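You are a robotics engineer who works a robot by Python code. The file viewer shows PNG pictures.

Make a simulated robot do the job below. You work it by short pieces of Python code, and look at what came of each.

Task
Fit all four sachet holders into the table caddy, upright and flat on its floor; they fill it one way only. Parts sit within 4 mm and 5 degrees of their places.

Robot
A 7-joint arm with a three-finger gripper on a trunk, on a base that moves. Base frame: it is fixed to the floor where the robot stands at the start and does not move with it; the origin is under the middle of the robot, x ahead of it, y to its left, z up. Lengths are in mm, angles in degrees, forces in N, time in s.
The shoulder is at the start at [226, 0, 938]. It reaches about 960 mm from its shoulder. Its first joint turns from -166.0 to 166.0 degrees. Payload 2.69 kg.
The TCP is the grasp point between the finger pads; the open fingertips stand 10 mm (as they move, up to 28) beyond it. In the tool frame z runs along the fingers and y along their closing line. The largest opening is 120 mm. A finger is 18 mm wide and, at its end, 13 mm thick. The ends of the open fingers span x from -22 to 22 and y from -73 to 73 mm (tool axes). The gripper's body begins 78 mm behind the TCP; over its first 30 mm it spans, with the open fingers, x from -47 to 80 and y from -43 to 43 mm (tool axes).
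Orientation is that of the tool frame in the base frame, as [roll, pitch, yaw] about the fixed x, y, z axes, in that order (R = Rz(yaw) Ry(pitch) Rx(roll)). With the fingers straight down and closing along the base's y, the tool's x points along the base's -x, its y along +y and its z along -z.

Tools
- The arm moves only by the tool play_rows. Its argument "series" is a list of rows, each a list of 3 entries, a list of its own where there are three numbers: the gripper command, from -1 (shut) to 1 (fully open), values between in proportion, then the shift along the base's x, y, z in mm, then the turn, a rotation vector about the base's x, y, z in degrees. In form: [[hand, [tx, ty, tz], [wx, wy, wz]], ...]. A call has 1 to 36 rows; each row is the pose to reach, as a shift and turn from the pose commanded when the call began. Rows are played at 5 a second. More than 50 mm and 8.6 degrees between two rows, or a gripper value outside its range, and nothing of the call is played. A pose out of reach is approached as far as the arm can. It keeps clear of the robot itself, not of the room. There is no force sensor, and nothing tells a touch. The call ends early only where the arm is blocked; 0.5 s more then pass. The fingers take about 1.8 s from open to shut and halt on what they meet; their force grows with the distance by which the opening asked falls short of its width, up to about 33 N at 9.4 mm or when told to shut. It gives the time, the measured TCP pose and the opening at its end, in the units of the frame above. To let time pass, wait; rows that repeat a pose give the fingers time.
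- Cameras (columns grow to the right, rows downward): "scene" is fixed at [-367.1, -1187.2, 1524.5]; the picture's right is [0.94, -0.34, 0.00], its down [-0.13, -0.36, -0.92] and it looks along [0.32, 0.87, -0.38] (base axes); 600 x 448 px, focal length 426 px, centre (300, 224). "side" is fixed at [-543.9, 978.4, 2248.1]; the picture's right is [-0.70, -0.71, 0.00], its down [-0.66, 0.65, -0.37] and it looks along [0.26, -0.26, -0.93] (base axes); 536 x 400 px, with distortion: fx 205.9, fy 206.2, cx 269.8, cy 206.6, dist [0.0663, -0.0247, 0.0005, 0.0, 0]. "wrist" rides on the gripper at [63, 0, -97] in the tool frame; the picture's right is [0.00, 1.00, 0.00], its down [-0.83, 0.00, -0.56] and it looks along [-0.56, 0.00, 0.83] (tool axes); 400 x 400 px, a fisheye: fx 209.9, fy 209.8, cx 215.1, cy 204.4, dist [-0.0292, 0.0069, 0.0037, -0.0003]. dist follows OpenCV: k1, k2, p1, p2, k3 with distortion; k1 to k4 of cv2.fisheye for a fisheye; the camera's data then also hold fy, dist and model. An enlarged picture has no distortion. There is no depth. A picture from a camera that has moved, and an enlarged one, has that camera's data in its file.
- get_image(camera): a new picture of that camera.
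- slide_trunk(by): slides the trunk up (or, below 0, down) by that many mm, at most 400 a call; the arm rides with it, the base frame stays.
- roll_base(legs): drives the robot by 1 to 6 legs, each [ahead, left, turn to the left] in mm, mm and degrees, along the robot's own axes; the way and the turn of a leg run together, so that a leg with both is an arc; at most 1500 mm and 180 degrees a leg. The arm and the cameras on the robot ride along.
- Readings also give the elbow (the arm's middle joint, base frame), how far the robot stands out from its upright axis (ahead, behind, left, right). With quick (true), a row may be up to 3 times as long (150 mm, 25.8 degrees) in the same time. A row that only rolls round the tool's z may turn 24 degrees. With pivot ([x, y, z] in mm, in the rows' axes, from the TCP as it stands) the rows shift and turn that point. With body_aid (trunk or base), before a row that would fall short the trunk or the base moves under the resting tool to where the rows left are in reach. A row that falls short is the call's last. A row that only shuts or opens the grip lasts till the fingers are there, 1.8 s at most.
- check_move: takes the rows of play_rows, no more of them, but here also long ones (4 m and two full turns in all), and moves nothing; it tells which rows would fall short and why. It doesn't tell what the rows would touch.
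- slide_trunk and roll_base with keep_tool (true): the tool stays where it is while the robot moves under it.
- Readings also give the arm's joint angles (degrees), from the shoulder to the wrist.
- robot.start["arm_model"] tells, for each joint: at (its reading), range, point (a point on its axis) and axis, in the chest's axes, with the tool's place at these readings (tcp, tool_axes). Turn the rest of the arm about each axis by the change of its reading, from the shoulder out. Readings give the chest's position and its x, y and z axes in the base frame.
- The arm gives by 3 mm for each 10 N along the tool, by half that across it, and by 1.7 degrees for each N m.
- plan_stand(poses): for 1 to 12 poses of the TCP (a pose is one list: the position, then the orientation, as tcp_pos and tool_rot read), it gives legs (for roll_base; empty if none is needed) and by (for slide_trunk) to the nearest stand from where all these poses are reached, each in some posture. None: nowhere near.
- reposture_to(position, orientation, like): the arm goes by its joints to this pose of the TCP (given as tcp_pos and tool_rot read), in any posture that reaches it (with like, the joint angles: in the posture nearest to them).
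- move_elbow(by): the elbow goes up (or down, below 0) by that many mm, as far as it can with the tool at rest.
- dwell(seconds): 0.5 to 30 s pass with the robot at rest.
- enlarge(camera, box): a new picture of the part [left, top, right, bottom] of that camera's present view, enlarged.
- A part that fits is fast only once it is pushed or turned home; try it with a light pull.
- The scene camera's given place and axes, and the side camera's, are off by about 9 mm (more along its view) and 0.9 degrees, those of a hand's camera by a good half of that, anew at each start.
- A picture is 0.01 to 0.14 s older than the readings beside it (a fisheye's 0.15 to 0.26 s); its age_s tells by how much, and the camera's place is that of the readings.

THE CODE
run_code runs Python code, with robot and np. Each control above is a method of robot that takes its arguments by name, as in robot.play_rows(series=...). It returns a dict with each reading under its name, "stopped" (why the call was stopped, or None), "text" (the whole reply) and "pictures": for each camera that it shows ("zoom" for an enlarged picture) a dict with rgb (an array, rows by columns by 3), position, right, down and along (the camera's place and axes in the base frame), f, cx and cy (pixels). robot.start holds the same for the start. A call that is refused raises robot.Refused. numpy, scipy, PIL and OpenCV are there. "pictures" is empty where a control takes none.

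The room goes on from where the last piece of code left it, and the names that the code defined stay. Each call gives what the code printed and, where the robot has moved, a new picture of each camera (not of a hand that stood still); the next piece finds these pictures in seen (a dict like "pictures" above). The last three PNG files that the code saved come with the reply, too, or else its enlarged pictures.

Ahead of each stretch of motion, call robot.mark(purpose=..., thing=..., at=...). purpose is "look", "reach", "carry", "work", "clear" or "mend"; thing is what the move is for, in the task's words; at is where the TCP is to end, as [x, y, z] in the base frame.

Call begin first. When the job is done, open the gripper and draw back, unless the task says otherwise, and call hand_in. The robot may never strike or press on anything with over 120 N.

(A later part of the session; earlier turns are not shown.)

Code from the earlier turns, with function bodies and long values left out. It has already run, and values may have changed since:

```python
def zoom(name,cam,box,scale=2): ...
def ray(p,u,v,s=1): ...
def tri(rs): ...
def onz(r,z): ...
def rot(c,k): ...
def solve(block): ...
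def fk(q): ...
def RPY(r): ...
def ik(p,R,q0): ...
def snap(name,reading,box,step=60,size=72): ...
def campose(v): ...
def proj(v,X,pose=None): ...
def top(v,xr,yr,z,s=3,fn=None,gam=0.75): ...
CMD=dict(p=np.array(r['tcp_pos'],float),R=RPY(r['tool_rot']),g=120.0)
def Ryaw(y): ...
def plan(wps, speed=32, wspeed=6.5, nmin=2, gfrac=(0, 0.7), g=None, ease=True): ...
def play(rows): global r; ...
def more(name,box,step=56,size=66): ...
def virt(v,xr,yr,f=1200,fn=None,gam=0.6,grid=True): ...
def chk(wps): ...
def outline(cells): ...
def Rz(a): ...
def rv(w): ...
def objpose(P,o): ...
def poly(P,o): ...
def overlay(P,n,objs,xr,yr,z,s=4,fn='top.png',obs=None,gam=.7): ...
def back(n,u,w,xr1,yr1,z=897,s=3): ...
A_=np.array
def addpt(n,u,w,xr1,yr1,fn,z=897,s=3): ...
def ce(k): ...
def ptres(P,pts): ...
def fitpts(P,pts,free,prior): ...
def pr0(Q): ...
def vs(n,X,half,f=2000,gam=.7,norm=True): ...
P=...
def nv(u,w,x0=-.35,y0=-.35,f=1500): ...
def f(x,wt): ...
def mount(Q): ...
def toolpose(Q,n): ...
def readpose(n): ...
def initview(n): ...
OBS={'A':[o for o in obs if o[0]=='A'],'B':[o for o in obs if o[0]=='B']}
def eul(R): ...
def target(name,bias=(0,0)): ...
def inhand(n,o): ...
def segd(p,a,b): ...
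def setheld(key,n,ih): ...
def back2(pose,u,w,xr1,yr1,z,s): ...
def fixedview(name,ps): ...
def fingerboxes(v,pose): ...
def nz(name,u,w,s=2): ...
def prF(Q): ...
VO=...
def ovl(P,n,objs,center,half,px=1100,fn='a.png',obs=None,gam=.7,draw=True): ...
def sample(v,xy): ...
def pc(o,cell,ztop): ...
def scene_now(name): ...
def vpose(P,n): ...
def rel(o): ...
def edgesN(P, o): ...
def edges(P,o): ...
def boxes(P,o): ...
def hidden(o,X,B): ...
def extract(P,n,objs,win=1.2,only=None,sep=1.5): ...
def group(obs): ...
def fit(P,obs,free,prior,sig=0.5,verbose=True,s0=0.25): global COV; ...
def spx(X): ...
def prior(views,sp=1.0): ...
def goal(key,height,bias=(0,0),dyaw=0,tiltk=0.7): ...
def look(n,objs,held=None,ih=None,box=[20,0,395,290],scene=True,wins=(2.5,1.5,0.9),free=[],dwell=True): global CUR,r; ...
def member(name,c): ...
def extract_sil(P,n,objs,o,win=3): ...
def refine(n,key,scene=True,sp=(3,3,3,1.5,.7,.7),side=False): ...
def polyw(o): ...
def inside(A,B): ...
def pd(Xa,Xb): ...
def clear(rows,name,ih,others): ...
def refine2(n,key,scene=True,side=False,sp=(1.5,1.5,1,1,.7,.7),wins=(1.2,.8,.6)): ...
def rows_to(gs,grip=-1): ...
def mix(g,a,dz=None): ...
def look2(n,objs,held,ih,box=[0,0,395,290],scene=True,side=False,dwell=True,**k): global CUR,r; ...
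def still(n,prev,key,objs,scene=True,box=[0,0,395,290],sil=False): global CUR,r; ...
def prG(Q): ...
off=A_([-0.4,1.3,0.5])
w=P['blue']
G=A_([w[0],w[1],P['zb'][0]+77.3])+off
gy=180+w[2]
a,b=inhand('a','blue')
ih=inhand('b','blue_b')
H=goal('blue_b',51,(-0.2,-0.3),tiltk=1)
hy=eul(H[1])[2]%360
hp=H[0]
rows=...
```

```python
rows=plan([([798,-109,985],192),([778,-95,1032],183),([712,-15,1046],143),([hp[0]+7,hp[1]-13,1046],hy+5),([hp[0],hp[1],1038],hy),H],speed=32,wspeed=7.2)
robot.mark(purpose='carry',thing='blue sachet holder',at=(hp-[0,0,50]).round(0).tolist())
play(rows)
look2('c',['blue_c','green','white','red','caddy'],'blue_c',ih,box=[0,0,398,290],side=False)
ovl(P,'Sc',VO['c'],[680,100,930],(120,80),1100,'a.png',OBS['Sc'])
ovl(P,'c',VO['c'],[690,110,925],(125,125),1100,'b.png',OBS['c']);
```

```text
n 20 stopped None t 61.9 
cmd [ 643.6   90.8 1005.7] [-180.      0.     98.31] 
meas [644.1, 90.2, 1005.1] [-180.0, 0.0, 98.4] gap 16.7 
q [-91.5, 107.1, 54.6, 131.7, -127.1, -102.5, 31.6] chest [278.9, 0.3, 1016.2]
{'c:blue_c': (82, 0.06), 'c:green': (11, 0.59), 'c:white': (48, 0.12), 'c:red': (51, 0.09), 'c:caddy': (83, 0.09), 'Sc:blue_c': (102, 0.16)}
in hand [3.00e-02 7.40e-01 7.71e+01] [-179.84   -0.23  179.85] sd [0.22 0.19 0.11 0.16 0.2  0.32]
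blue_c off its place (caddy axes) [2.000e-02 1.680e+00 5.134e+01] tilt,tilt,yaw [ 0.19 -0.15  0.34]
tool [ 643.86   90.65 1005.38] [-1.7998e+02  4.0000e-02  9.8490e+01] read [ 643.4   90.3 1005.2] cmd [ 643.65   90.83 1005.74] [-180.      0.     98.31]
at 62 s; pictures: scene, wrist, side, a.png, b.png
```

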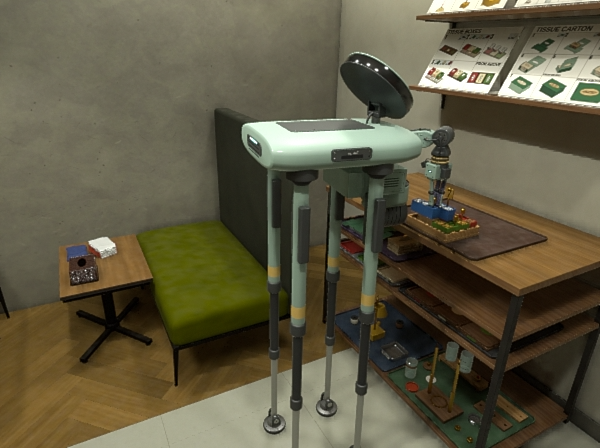

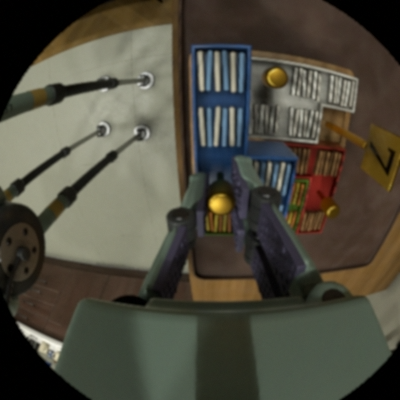

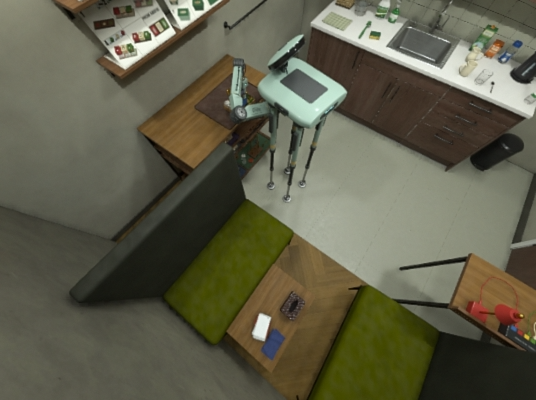

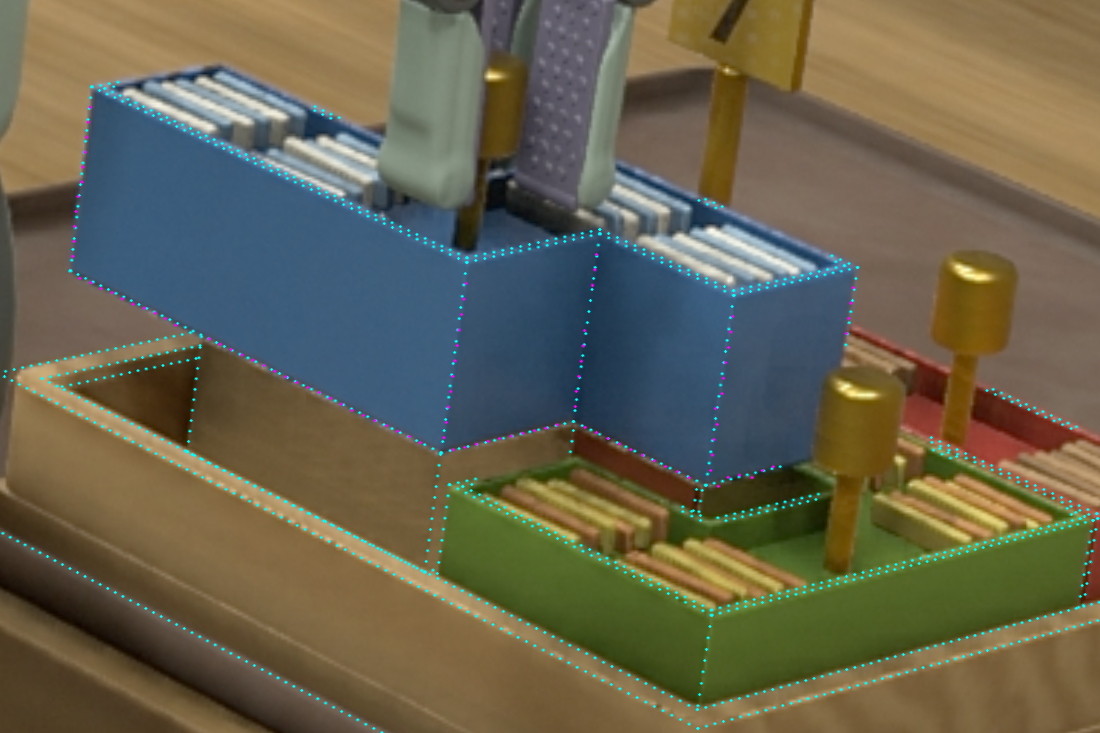

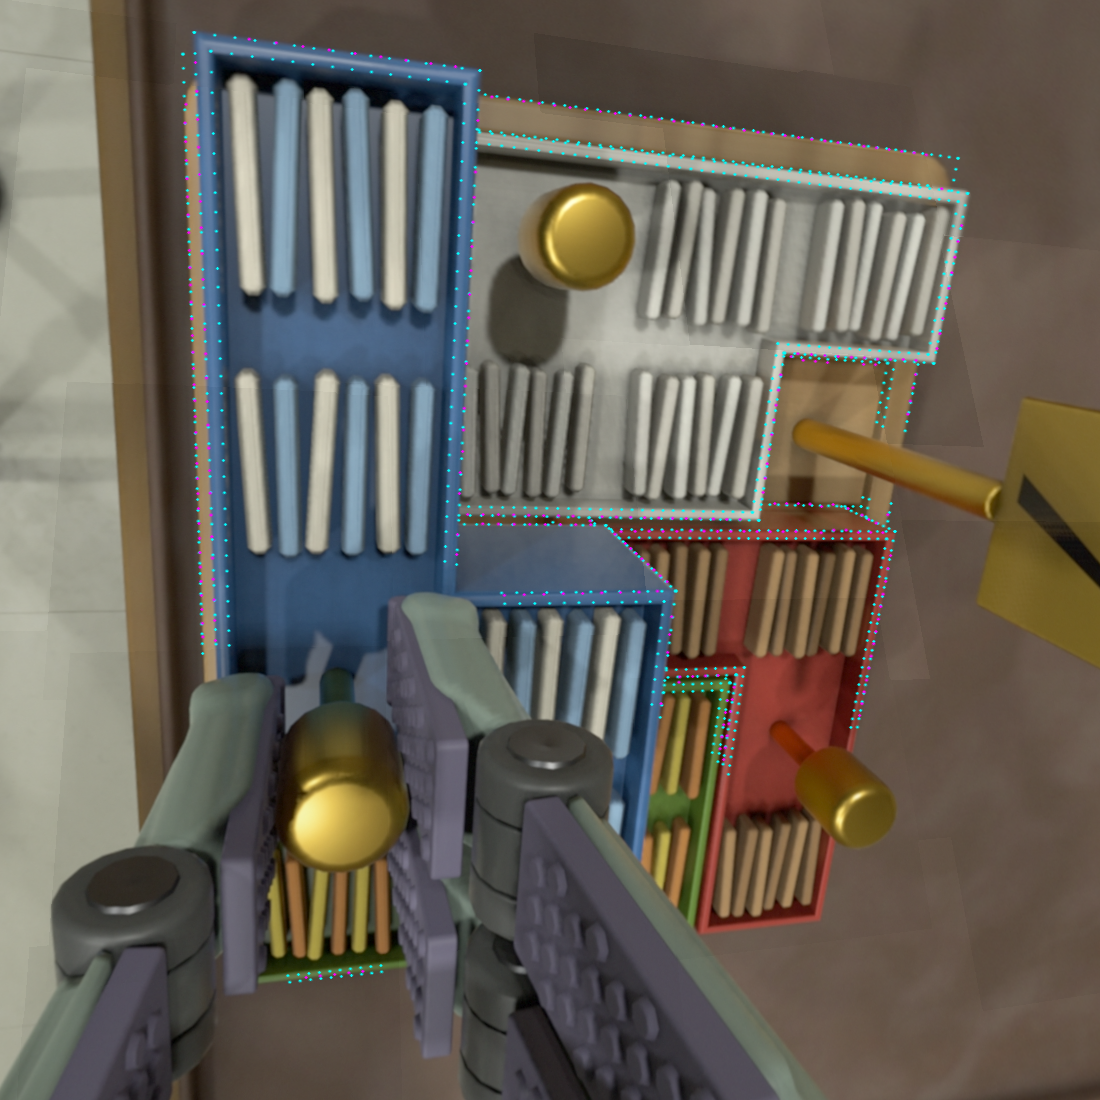

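```python
P['blue_0']=P['blue'].copy()
VG={'Z':['green','white','red','caddy','blue_0'],'a':['blue_0','green','white','red','caddy'],'c':['blue_c','green','white','red','caddy'],'Sb':['blue_b','green','white','red','caddy'],'Tb':['blue_b','green','white','red','caddy'],'Sc':['blue_c','green','white','red','caddy'],
'R':['white','red','caddy','green_0','blue_0'],'W':['green_W','white','red','caddy','blue_0'],'K':['red','white_0','caddy','green_0','blue_0'],'N':['white_N','red','caddy','green_0','blue_0']}
wv='ZacRWKN';pv=prior(wv);P['green'][3:]=[P['red'][3],0,0];s0=np.r_[P['vS'],P['vT']].copy()
def prG(Q): return np.r_[pv(Q),Q['red'][4:]/.05,Q['white'][4:]/.05,Q['green'][4:]/.05,(Q['red'][3]-Q['white'][3])/.05,(Q['red'][3]-Q['green'][3])/.05]
for win in (.8,.6):
    OG={n:extract(P,n,VG[n],win*(1.5 if n[0] in 'ST' else 1),sep=1.3) for n in VG}
    fit(P,sum(OG.values(),[]),['red','white','green','blue_c','green_W','white_N']+['v'+n for n in wv],prG,verbose=win<.7)
for o in ('red','white','green','blue_c'): rel(o);print(COV[o])
t,R=objpose(P,'caddy');ax,ay=P['a']
def cad(X): return (np.c_[X,np.zeros(len(X))]-[t[0],t[1],0])@R[:,:2]
def room(dx,dy,dw):
    tp,ty=target('blue',(dx,dy));P['blue_t']=A_([tp[0],tp[1],ty+dw]);X=polyw('blue_t');c=cad(X)
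    return [round(pd(X,polyw(o)),2) for o in('green','red','white')]+[round(ax+c[:,0].min(),2),round(ay-c[:,1].max(),2)]
for q in [(0,0,0),(-.3,-.3,0),(-.4,-.3,-.1),(-.3,-.5,-.15),(-.2,0,-.15)]: print(q,room(*q))
```

```text
{'Z:green': (59, 0.03), 'Z:white': (112, 0.06), 'Z:red': (44, 0.12), 'Z:caddy': (57, 0.04), 'Z:blue_0': (132, 0.12), 'a:blue_0': (108, 0.04), 'a:green': (73, 0.15), 'a:white': (6, 0.27), 'a:red': (71, 0.08), 'a:caddy': (107, 0.13), 'c:blue_c': (81, 0.05), 'c:green': (15, 0.07), 'c:white': (47, 0.07), 'c:red': (50, 0.07), 'c:caddy': (83, 0.08), 'Sb:blue_b': (106, 0.17), 'Sb:green': (9, 0.13), 'Sb:white': (20, 0.05), 'Sb:red': (8, 0.28), 'Sb:caddy': (234, 0.17), 'Tb:blue_b': (53, 0.4), 'Tb:green': (42, 0.29), 'Tb:white': (131, 0.28), 'Tb:red': (30, 0.24), 'Tb:caddy': (196, 0.15), 'Sc:blue_c': (102, 0.17), 'Sc:green': (9, 0.12), 'Sc:white': (13, 0.22), 'Sc:red': (5, 0.1), 'Sc:caddy': (232, 0.17), 'R:white': (89, 0.08), 'R:red': (78, 0.07), 'R:caddy': (128, 0.04), 'R:green_0': (17, 0.22), 'W:green_W': (73, 0.02), 'W:white': (126, 0.06), 'W:red': (50, 0.15), 'W:caddy': (31, 0.03), 'W:blue_0': (143, 0.08), 'K:red': (61, 0.07), 'K:white_0': (93, 0.06), 'K:caddy': (202, 0.06), 'K:green_0': (187, 0.1), 'K:blue_0': (123, 0.05), 'N:white_N': (103, 0.04), 'N:red': (81, 0.07), 'N:caddy': (158, 0.04), 'N:green_0': (37, 0.07)}
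red off its place (caddy axes) [-0.   -0.6   1.47] tilt,tilt,yaw [-0.   -0.01  0.19]
[0.06 0.08 0.06 0.08 0.05 0.04]
white off its place (caddy axes) [1.21 0.61 1.47] tilt,tilt,yaw [-0.01 -0.03 -0.05]
[0.09 0.08 0.06 0.08 0.05 0.04]
green off its place (caddy axes) [-0.14 -0.55  1.48] tilt,tilt,yaw [-0.   -0.01  0.02]
[0.09 0.11 0.1  0.08 0.05 0.05]
blue_c off its place (caddy axes) [ 0.1   1.75 51.29] tilt,tilt,yaw [ 0.23 -0.28  0.34]
[0.24 0.2  0.11 0.18 0.21 0.36]
(0, 0, 0) [np.float64(1.35), np.float64(1.3), np.float64(2.09), np.float64(1.54), np.float64(1.52)]
(-0.3, -0.3, 0) [np.float64(1.35), np.float64(1.6), np.float64(2.39), np.float64(1.24), np.float64(1.82)]
(-0.4, -0.3, -0.1) [np.float64(1.14), np.float64(1.67), np.float64(2.47), np.float64(1.11), np.float64(1.79)]
(-0.3, -0.5, -0.15) [np.float64(1.19), np.float64(1.55), np.float64(2.69), np.float64(1.19), np.float64(1.97)]
(-0.2, 0, -0.15) [np.float64(1.29), np.float64(1.45), np.float64(2.19), np.float64(1.29), np.float64(1.47)]
at 62 s; pictures: none, as the robot has not moved
```

```python
CUR='c';ih=inhand('c','blue_c')
g1=goal('blue_c',48,(-0.3,-0.3),tiltk=0.4);print(g1[0]-CMD['p'])
play(rows_to([mix(g1,.7,2),mix(g1,1,.5),mix(g1,1,-1.5),mix(g1,1,-4.5),mix(g1,1,-7.5)]))
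look2('d',['blue_d','green','white','red','caddy'],'blue_d',ih,box=[0,0,398,290])
ovl(P,'Sd',VO['d'],[680,100,930],(120,80),1000,'a.png',OBS['Sd'])
ovl(P,'d',VO['d'],[690,110,925],(125,125),900,'b.png',OBS['d']);
```

```text
[ 0.02891268 -1.9382262  -3.28596117]
n 5 stopped None t 63.7 
cmd [643.7  88.9 994.9] [-1.7989e+02  9.0000e-02  9.7970e+01] 
meas [643.7, 87.6, 994.4] [-180.0, 0.1, 98.0] gap 16.7 
q [-91.1, 106.3, 55.8, 132.9, -126.0, -101.8, 31.3] chest [279.0, 0.3, 1016.2]
{'d:blue_d': (84, 0.09), 'd:green': (20, 0.05), 'd:white': (70, 0.06), 'd:red': (55, 0.1), 'd:caddy': (98, 0.03), 'Sd:blue_d': (61, 0.18)}
in hand [-0.24  0.87 77.48] [-179.82   -0.44  179.72] sd [0.24 0.18 0.11 0.23 0.24 0.36]
blue_d off its place (caddy axes) [-0.1  -1.31 40.35] tilt,tilt,yaw [ 0.33 -0.07 -0.08]
tool [644.13  88.03 994.77] [-1.7989e+02  1.1000e-01  9.7950e+01] read [643.5  88.1 995.1] cmd [643.68  88.9  994.95] [-1.7989e+02  9.0000e-02  9.7970e+01]
at 64 s; pictures: scene, wrist, side, a.png, b.png
```

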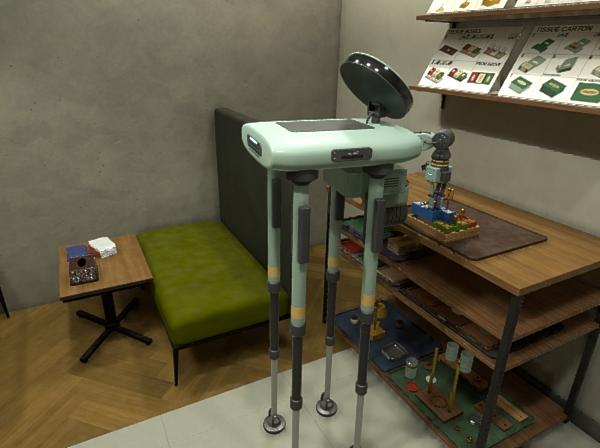

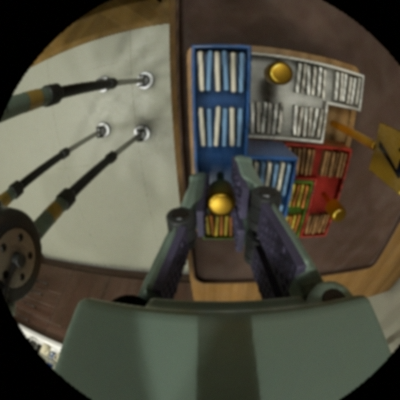

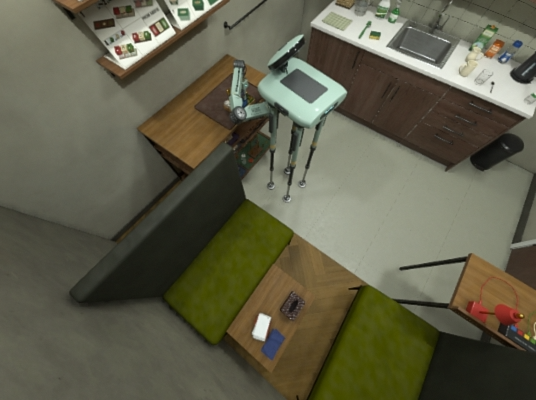

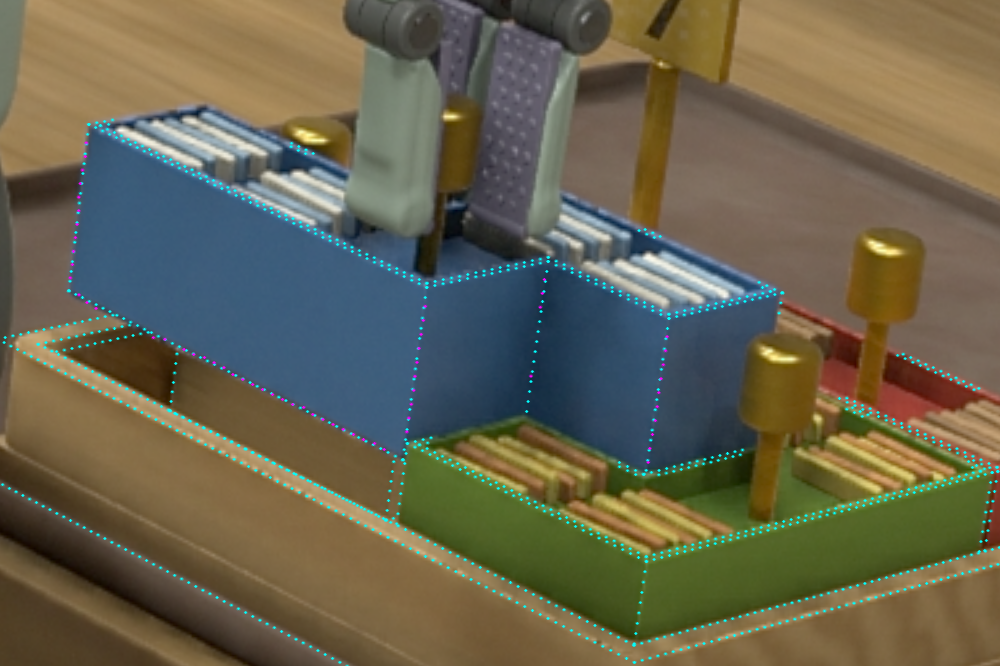

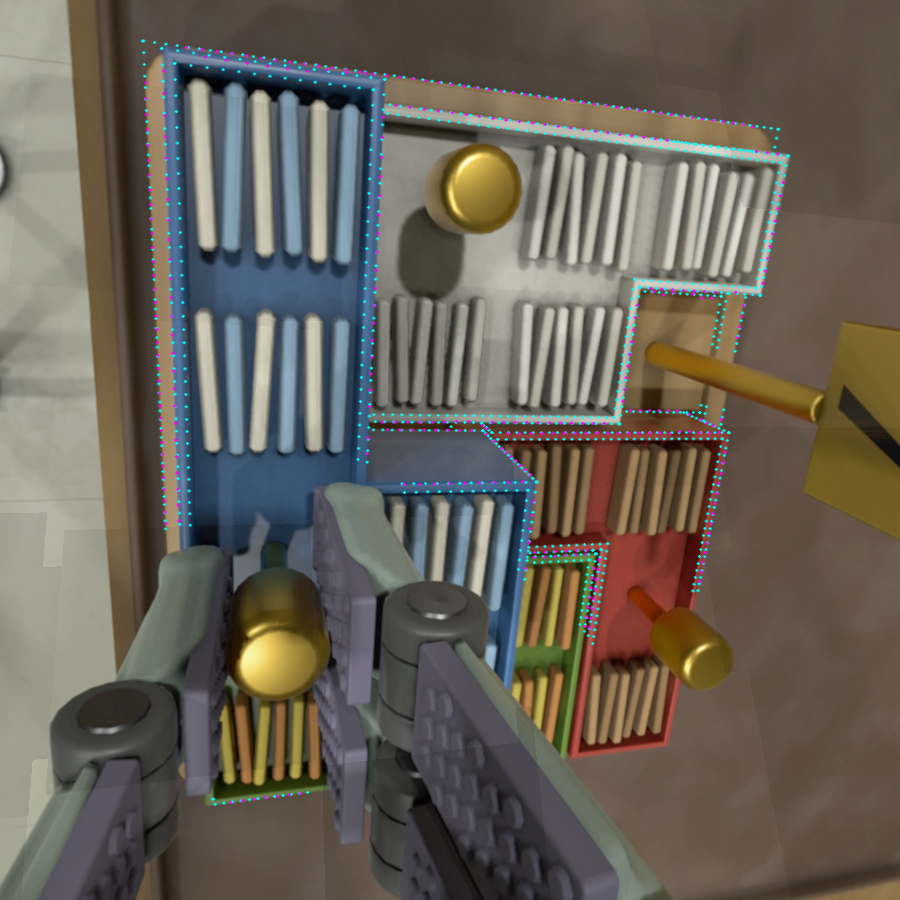

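```python
ih=inhand('d','blue_d')
g=goal('blue_d',1.0,(-0.1,-0.5),tiltk=0);print(g[0]-CMD['p'])
play(rows_to([mix(g,.5,35),mix(g,1,29),mix(g,1,23.5),mix(g,1,17),mix(g,1,10),mix(g,1,4.5),mix(g,1,1.2),g]))
look2('e',['blue_e','green','white','red','caddy'],'blue_e',ih,box=[0,0,398,290])
ovl(P,'Se',VO['e'],[690,100,915],(125,80),1000,'a.png',OBS['Se'])
ovl(P,'e',VO['e'],[690,110,920],(125,125),900,'b.png',OBS['e']);
```

```text
[ -0.11841459   0.79565496 -39.34649145]
n 8 stopped None t 66.1 
cmd [643.6  89.7 955.6] [-1.7989e+02  9.0000e-02  9.8050e+01] 
meas [643.6, 88.4, 957.0] [179.9, 0.1, 97.9] gap 16.7 
q [-92.0, 104.0, 60.5, 136.9, -121.4, -98.5, 31.0] chest [278.9, 0.2, 1014.5]
{'e:blue_e': (52, 0.02), 'e:green': (28, 0.08), 'e:white': (101, 0.03), 'e:red': (57, 0.09), 'e:caddy': (88, 0.03), 'Se:blue_e': (8, 0.08)}
in hand [-0.22  0.65 77.45] [-179.98   -0.43  179.8 ] sd [0.36 0.4  0.15 0.54 0.5  0.5 ]
blue_e off its place (caddy axes) [-0.88 -0.09  1.24] tilt,tilt,yaw [ 0.35 -0.03 -0.17]
tool [643.23  89.08 955.62] [1.7999e+02 8.0000e-02 9.7940e+01] read [643.4  88.7 956.1] cmd [643.56  89.69 955.6 ] [-1.7989e+02  9.0000e-02  9.8050e+01]
at 67 s; pictures: scene, wrist, side, a.png, b.png
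```

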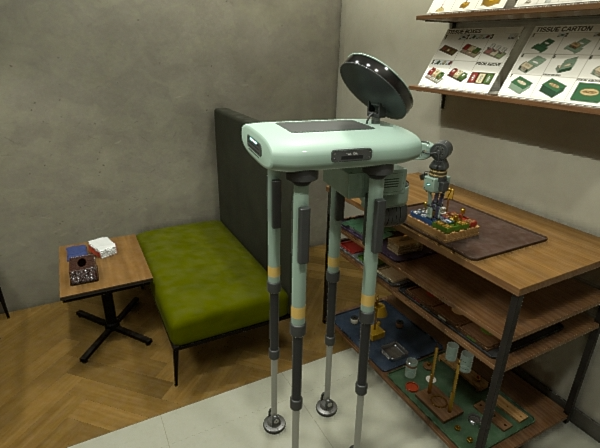

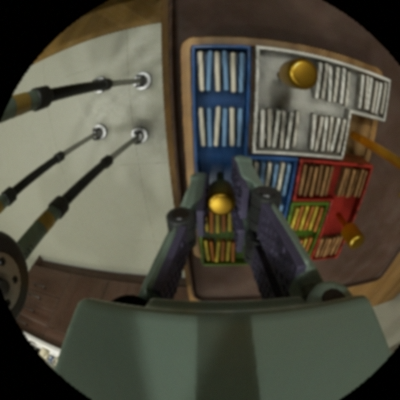

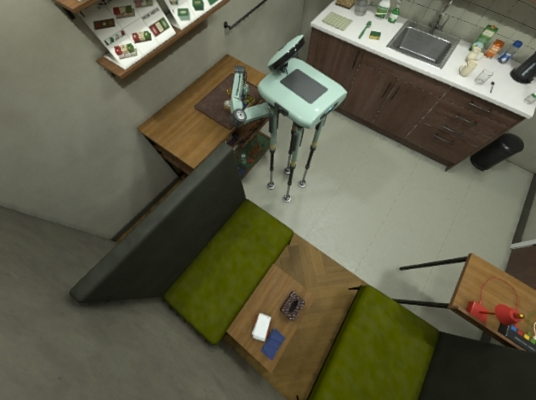

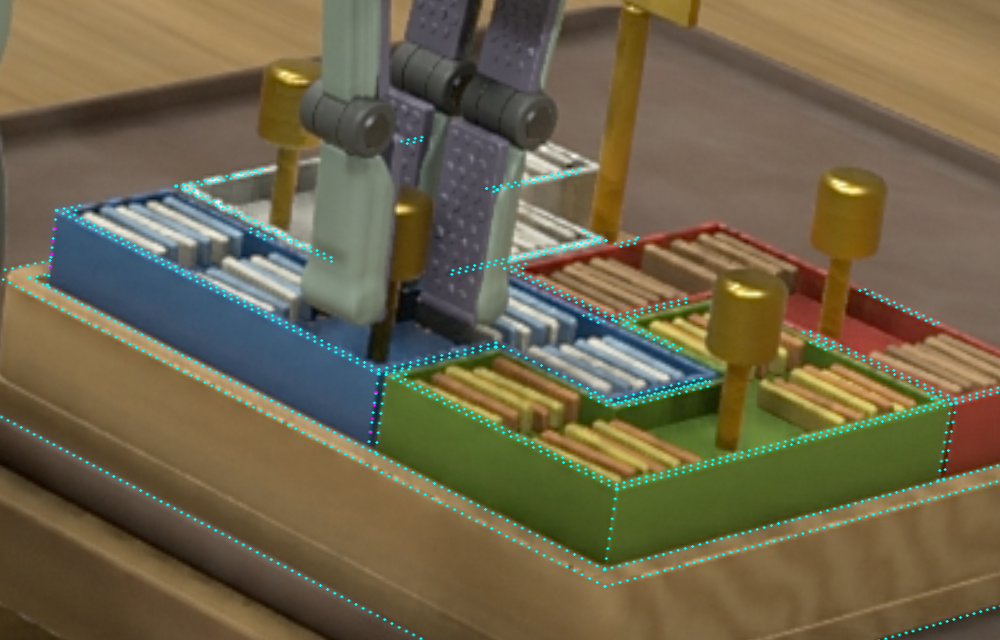

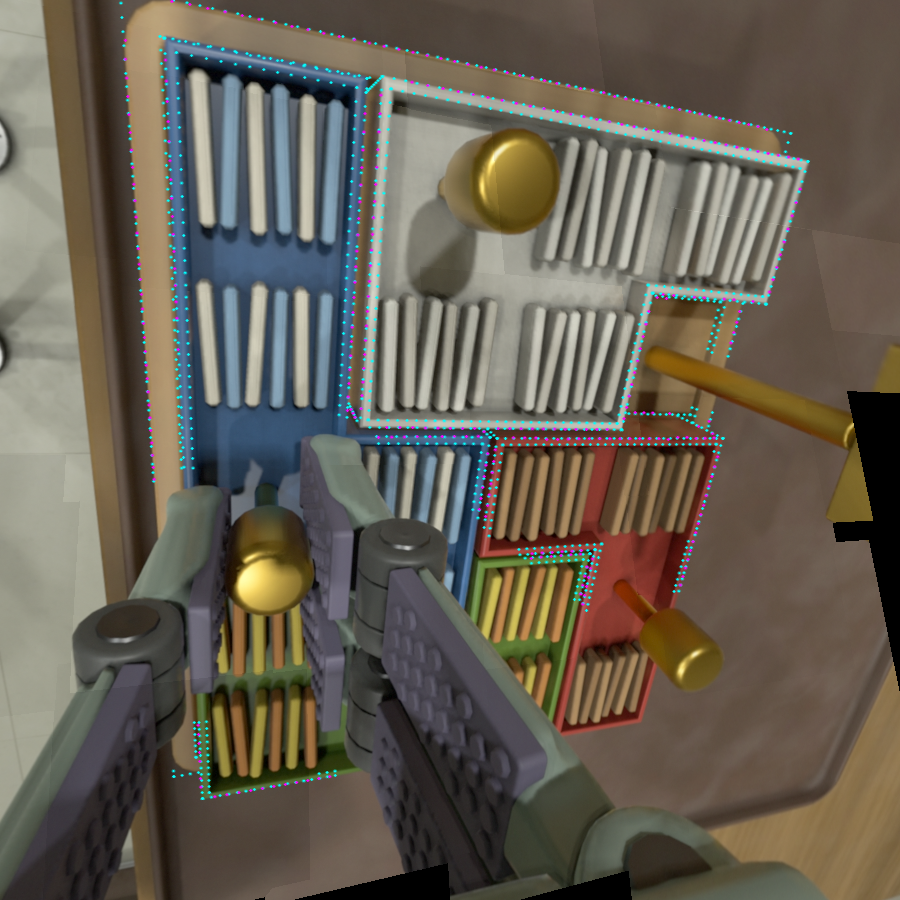

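```python
robot.mark(purpose='clear',thing='blue sachet holder',at=[644,90,1075])
play([[42/60-1,[0,0,0],[0,0,0]]])
rows=plan([(CMD['p']+[0,0,118],CMD['R'])],g=120,gfrac=(0.3,1.0),speed=22);print(robot.check_move(series=rows)['text'])
play(rows)
P['blue']=P['blue_e'].copy()
look('f',['blue','green','white','red','caddy'],box=[90,30,370,260])
scene_now('Sf');VO['Sf']=VO['f'];fixedview('Tf',[robot.enlarge(camera='side',box=[196,68,268,122])['pictures']['zoom']])
pv=prior('f');names=['red','white','green','blue'];h0={o:P[o].copy() for o in names}
for win in (.9,.6):
    ob=extract(P,'f',VO['f'],win,sep=1.1)+extract(P,'Sf',VO['f'],win*1.5,sep=1.1)
    fit(P,ob,['vf']+names,lambda Q:np.r_[pv(Q),np.concatenate([(Q[o]-h0[o])/A_([2,2,2,1.5,1,1]) for o in names])],verbose=win<.7)
for o in names: rel(o)
ovl(P,'Sf',VO['f'],[704,98,925],(140,95),1200,'a.png',draw=False)
overlay(P,'f',VO['f'],(595,815),(-25,220),921.5,4.2,'b.png')
```

```text
n 1 stopped None t 67.4 
cmd [643.6  89.7 955.6] [-1.7989e+02  9.0000e-02  9.8050e+01] 
meas [643.6, 88.4, 957.0] [180.0, 0.1, 97.9] gap 41.7 
q [-92.0, 104.0, 60.5, 136.9, -121.4, -98.5, 31.0] chest [278.9, 0.2, 1014.5]
every row is in reach
n 7 stopped None t 69.2 
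cmd [ 643.6   89.7 1073.6] [-1.7989e+02  9.0000e-02  9.8050e+01] 
meas [643.8, 87.7, 1074.2] [179.9, 0.2, 97.9] gap 119.9 
q [-89.1, 111.0, 47.6, 123.3, -133.1, -109.1, 31.9] chest [278.4, -0.8, 1016.0]
{'f:blue': (101, 0.08), 'f:green': (76, 0.1), 'f:white': (83, 0.06), 'f:red': (72, 0.08), 'f:caddy': (124, 0.08)}
tool [ 643.63   87.78 1073.56] [1.7991e+02 7.0000e-02 9.7930e+01] read [ 643.4   87.3 1073.8] cmd [ 643.56   89.69 1073.6 ] [-1.7989e+02  9.0000e-02  9.8050e+01]
{'f:blue': (106, 0.05), 'f:green': (92, 0.05), 'f:white': (97, 0.04), 'f:red': (73, 0.08), 'f:caddy': (124, 0.04), 'Sf:blue': (7, 0.4), 'Sf:green': (9, 0.03), 'Sf:red': (3, 0.12), 'Sf:caddy': (222, 0.19)}
red off its place (caddy axes) [-0.03 -0.61  1.59] tilt,tilt,yaw [ 0.15 -0.13  0.15]
white off its place (caddy axes) [1.2  0.69 1.79] tilt,tilt,yaw [ 0.14 -0.12 -0.04]
green off its place (caddy axes) [-0.37 -0.65  1.6 ] tilt,tilt,yaw [-0.05 -0.07 -0.04]
blue off its place (caddy axes) [-1.03  0.11  1.76] tilt,tilt,yaw [ 0.22 -0.09 -0.28]
at 70 s; pictures: scene, wrist, side, a.png, b.png
```

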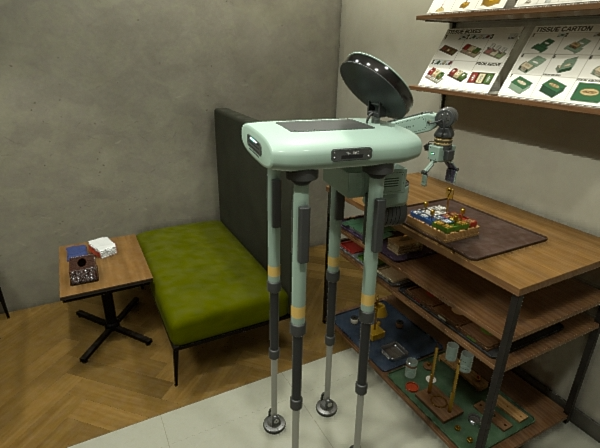

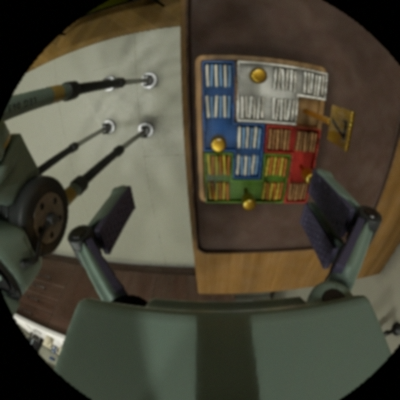

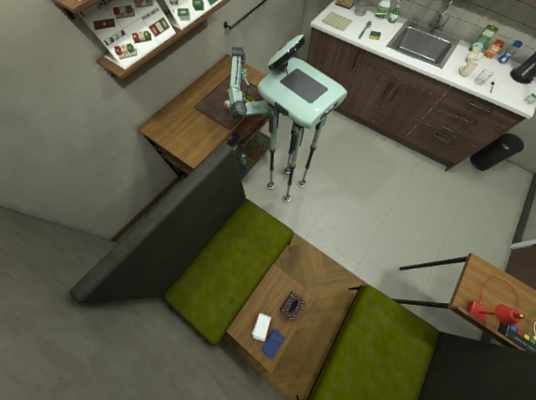

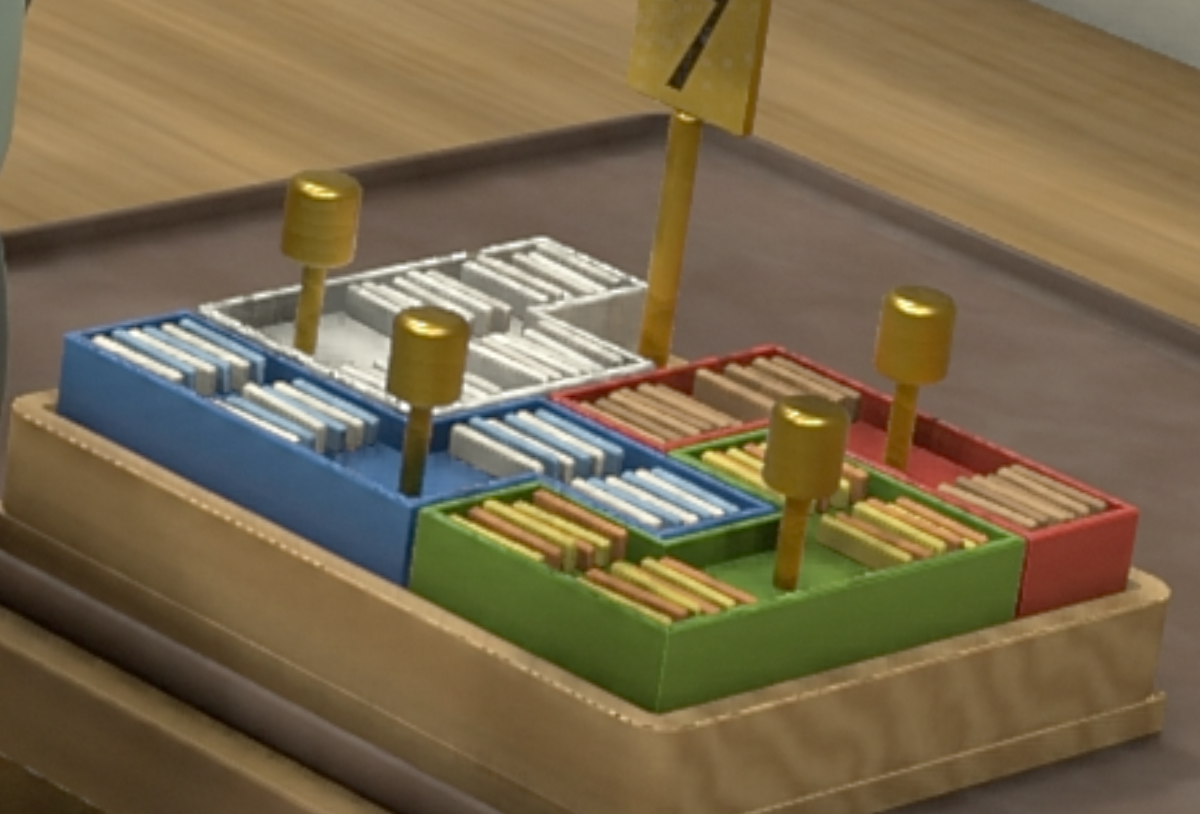

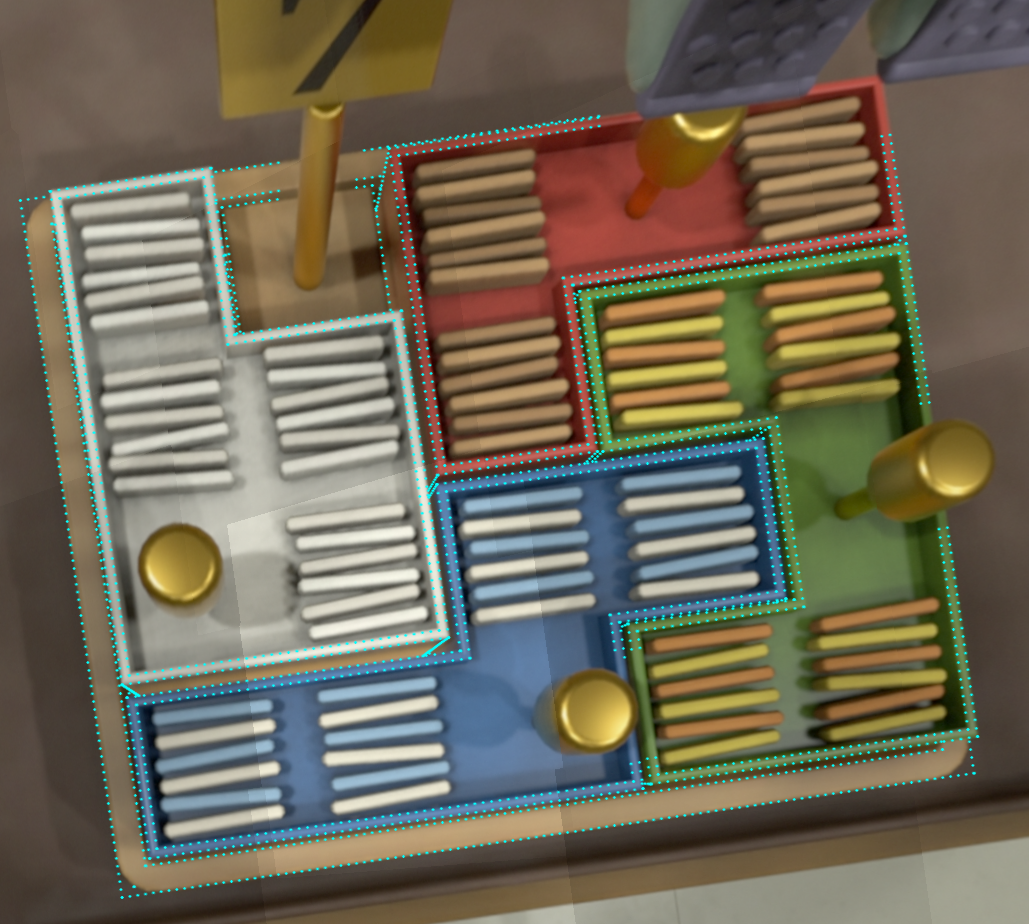

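Request:
hand_in()

```text
Handed in.
```

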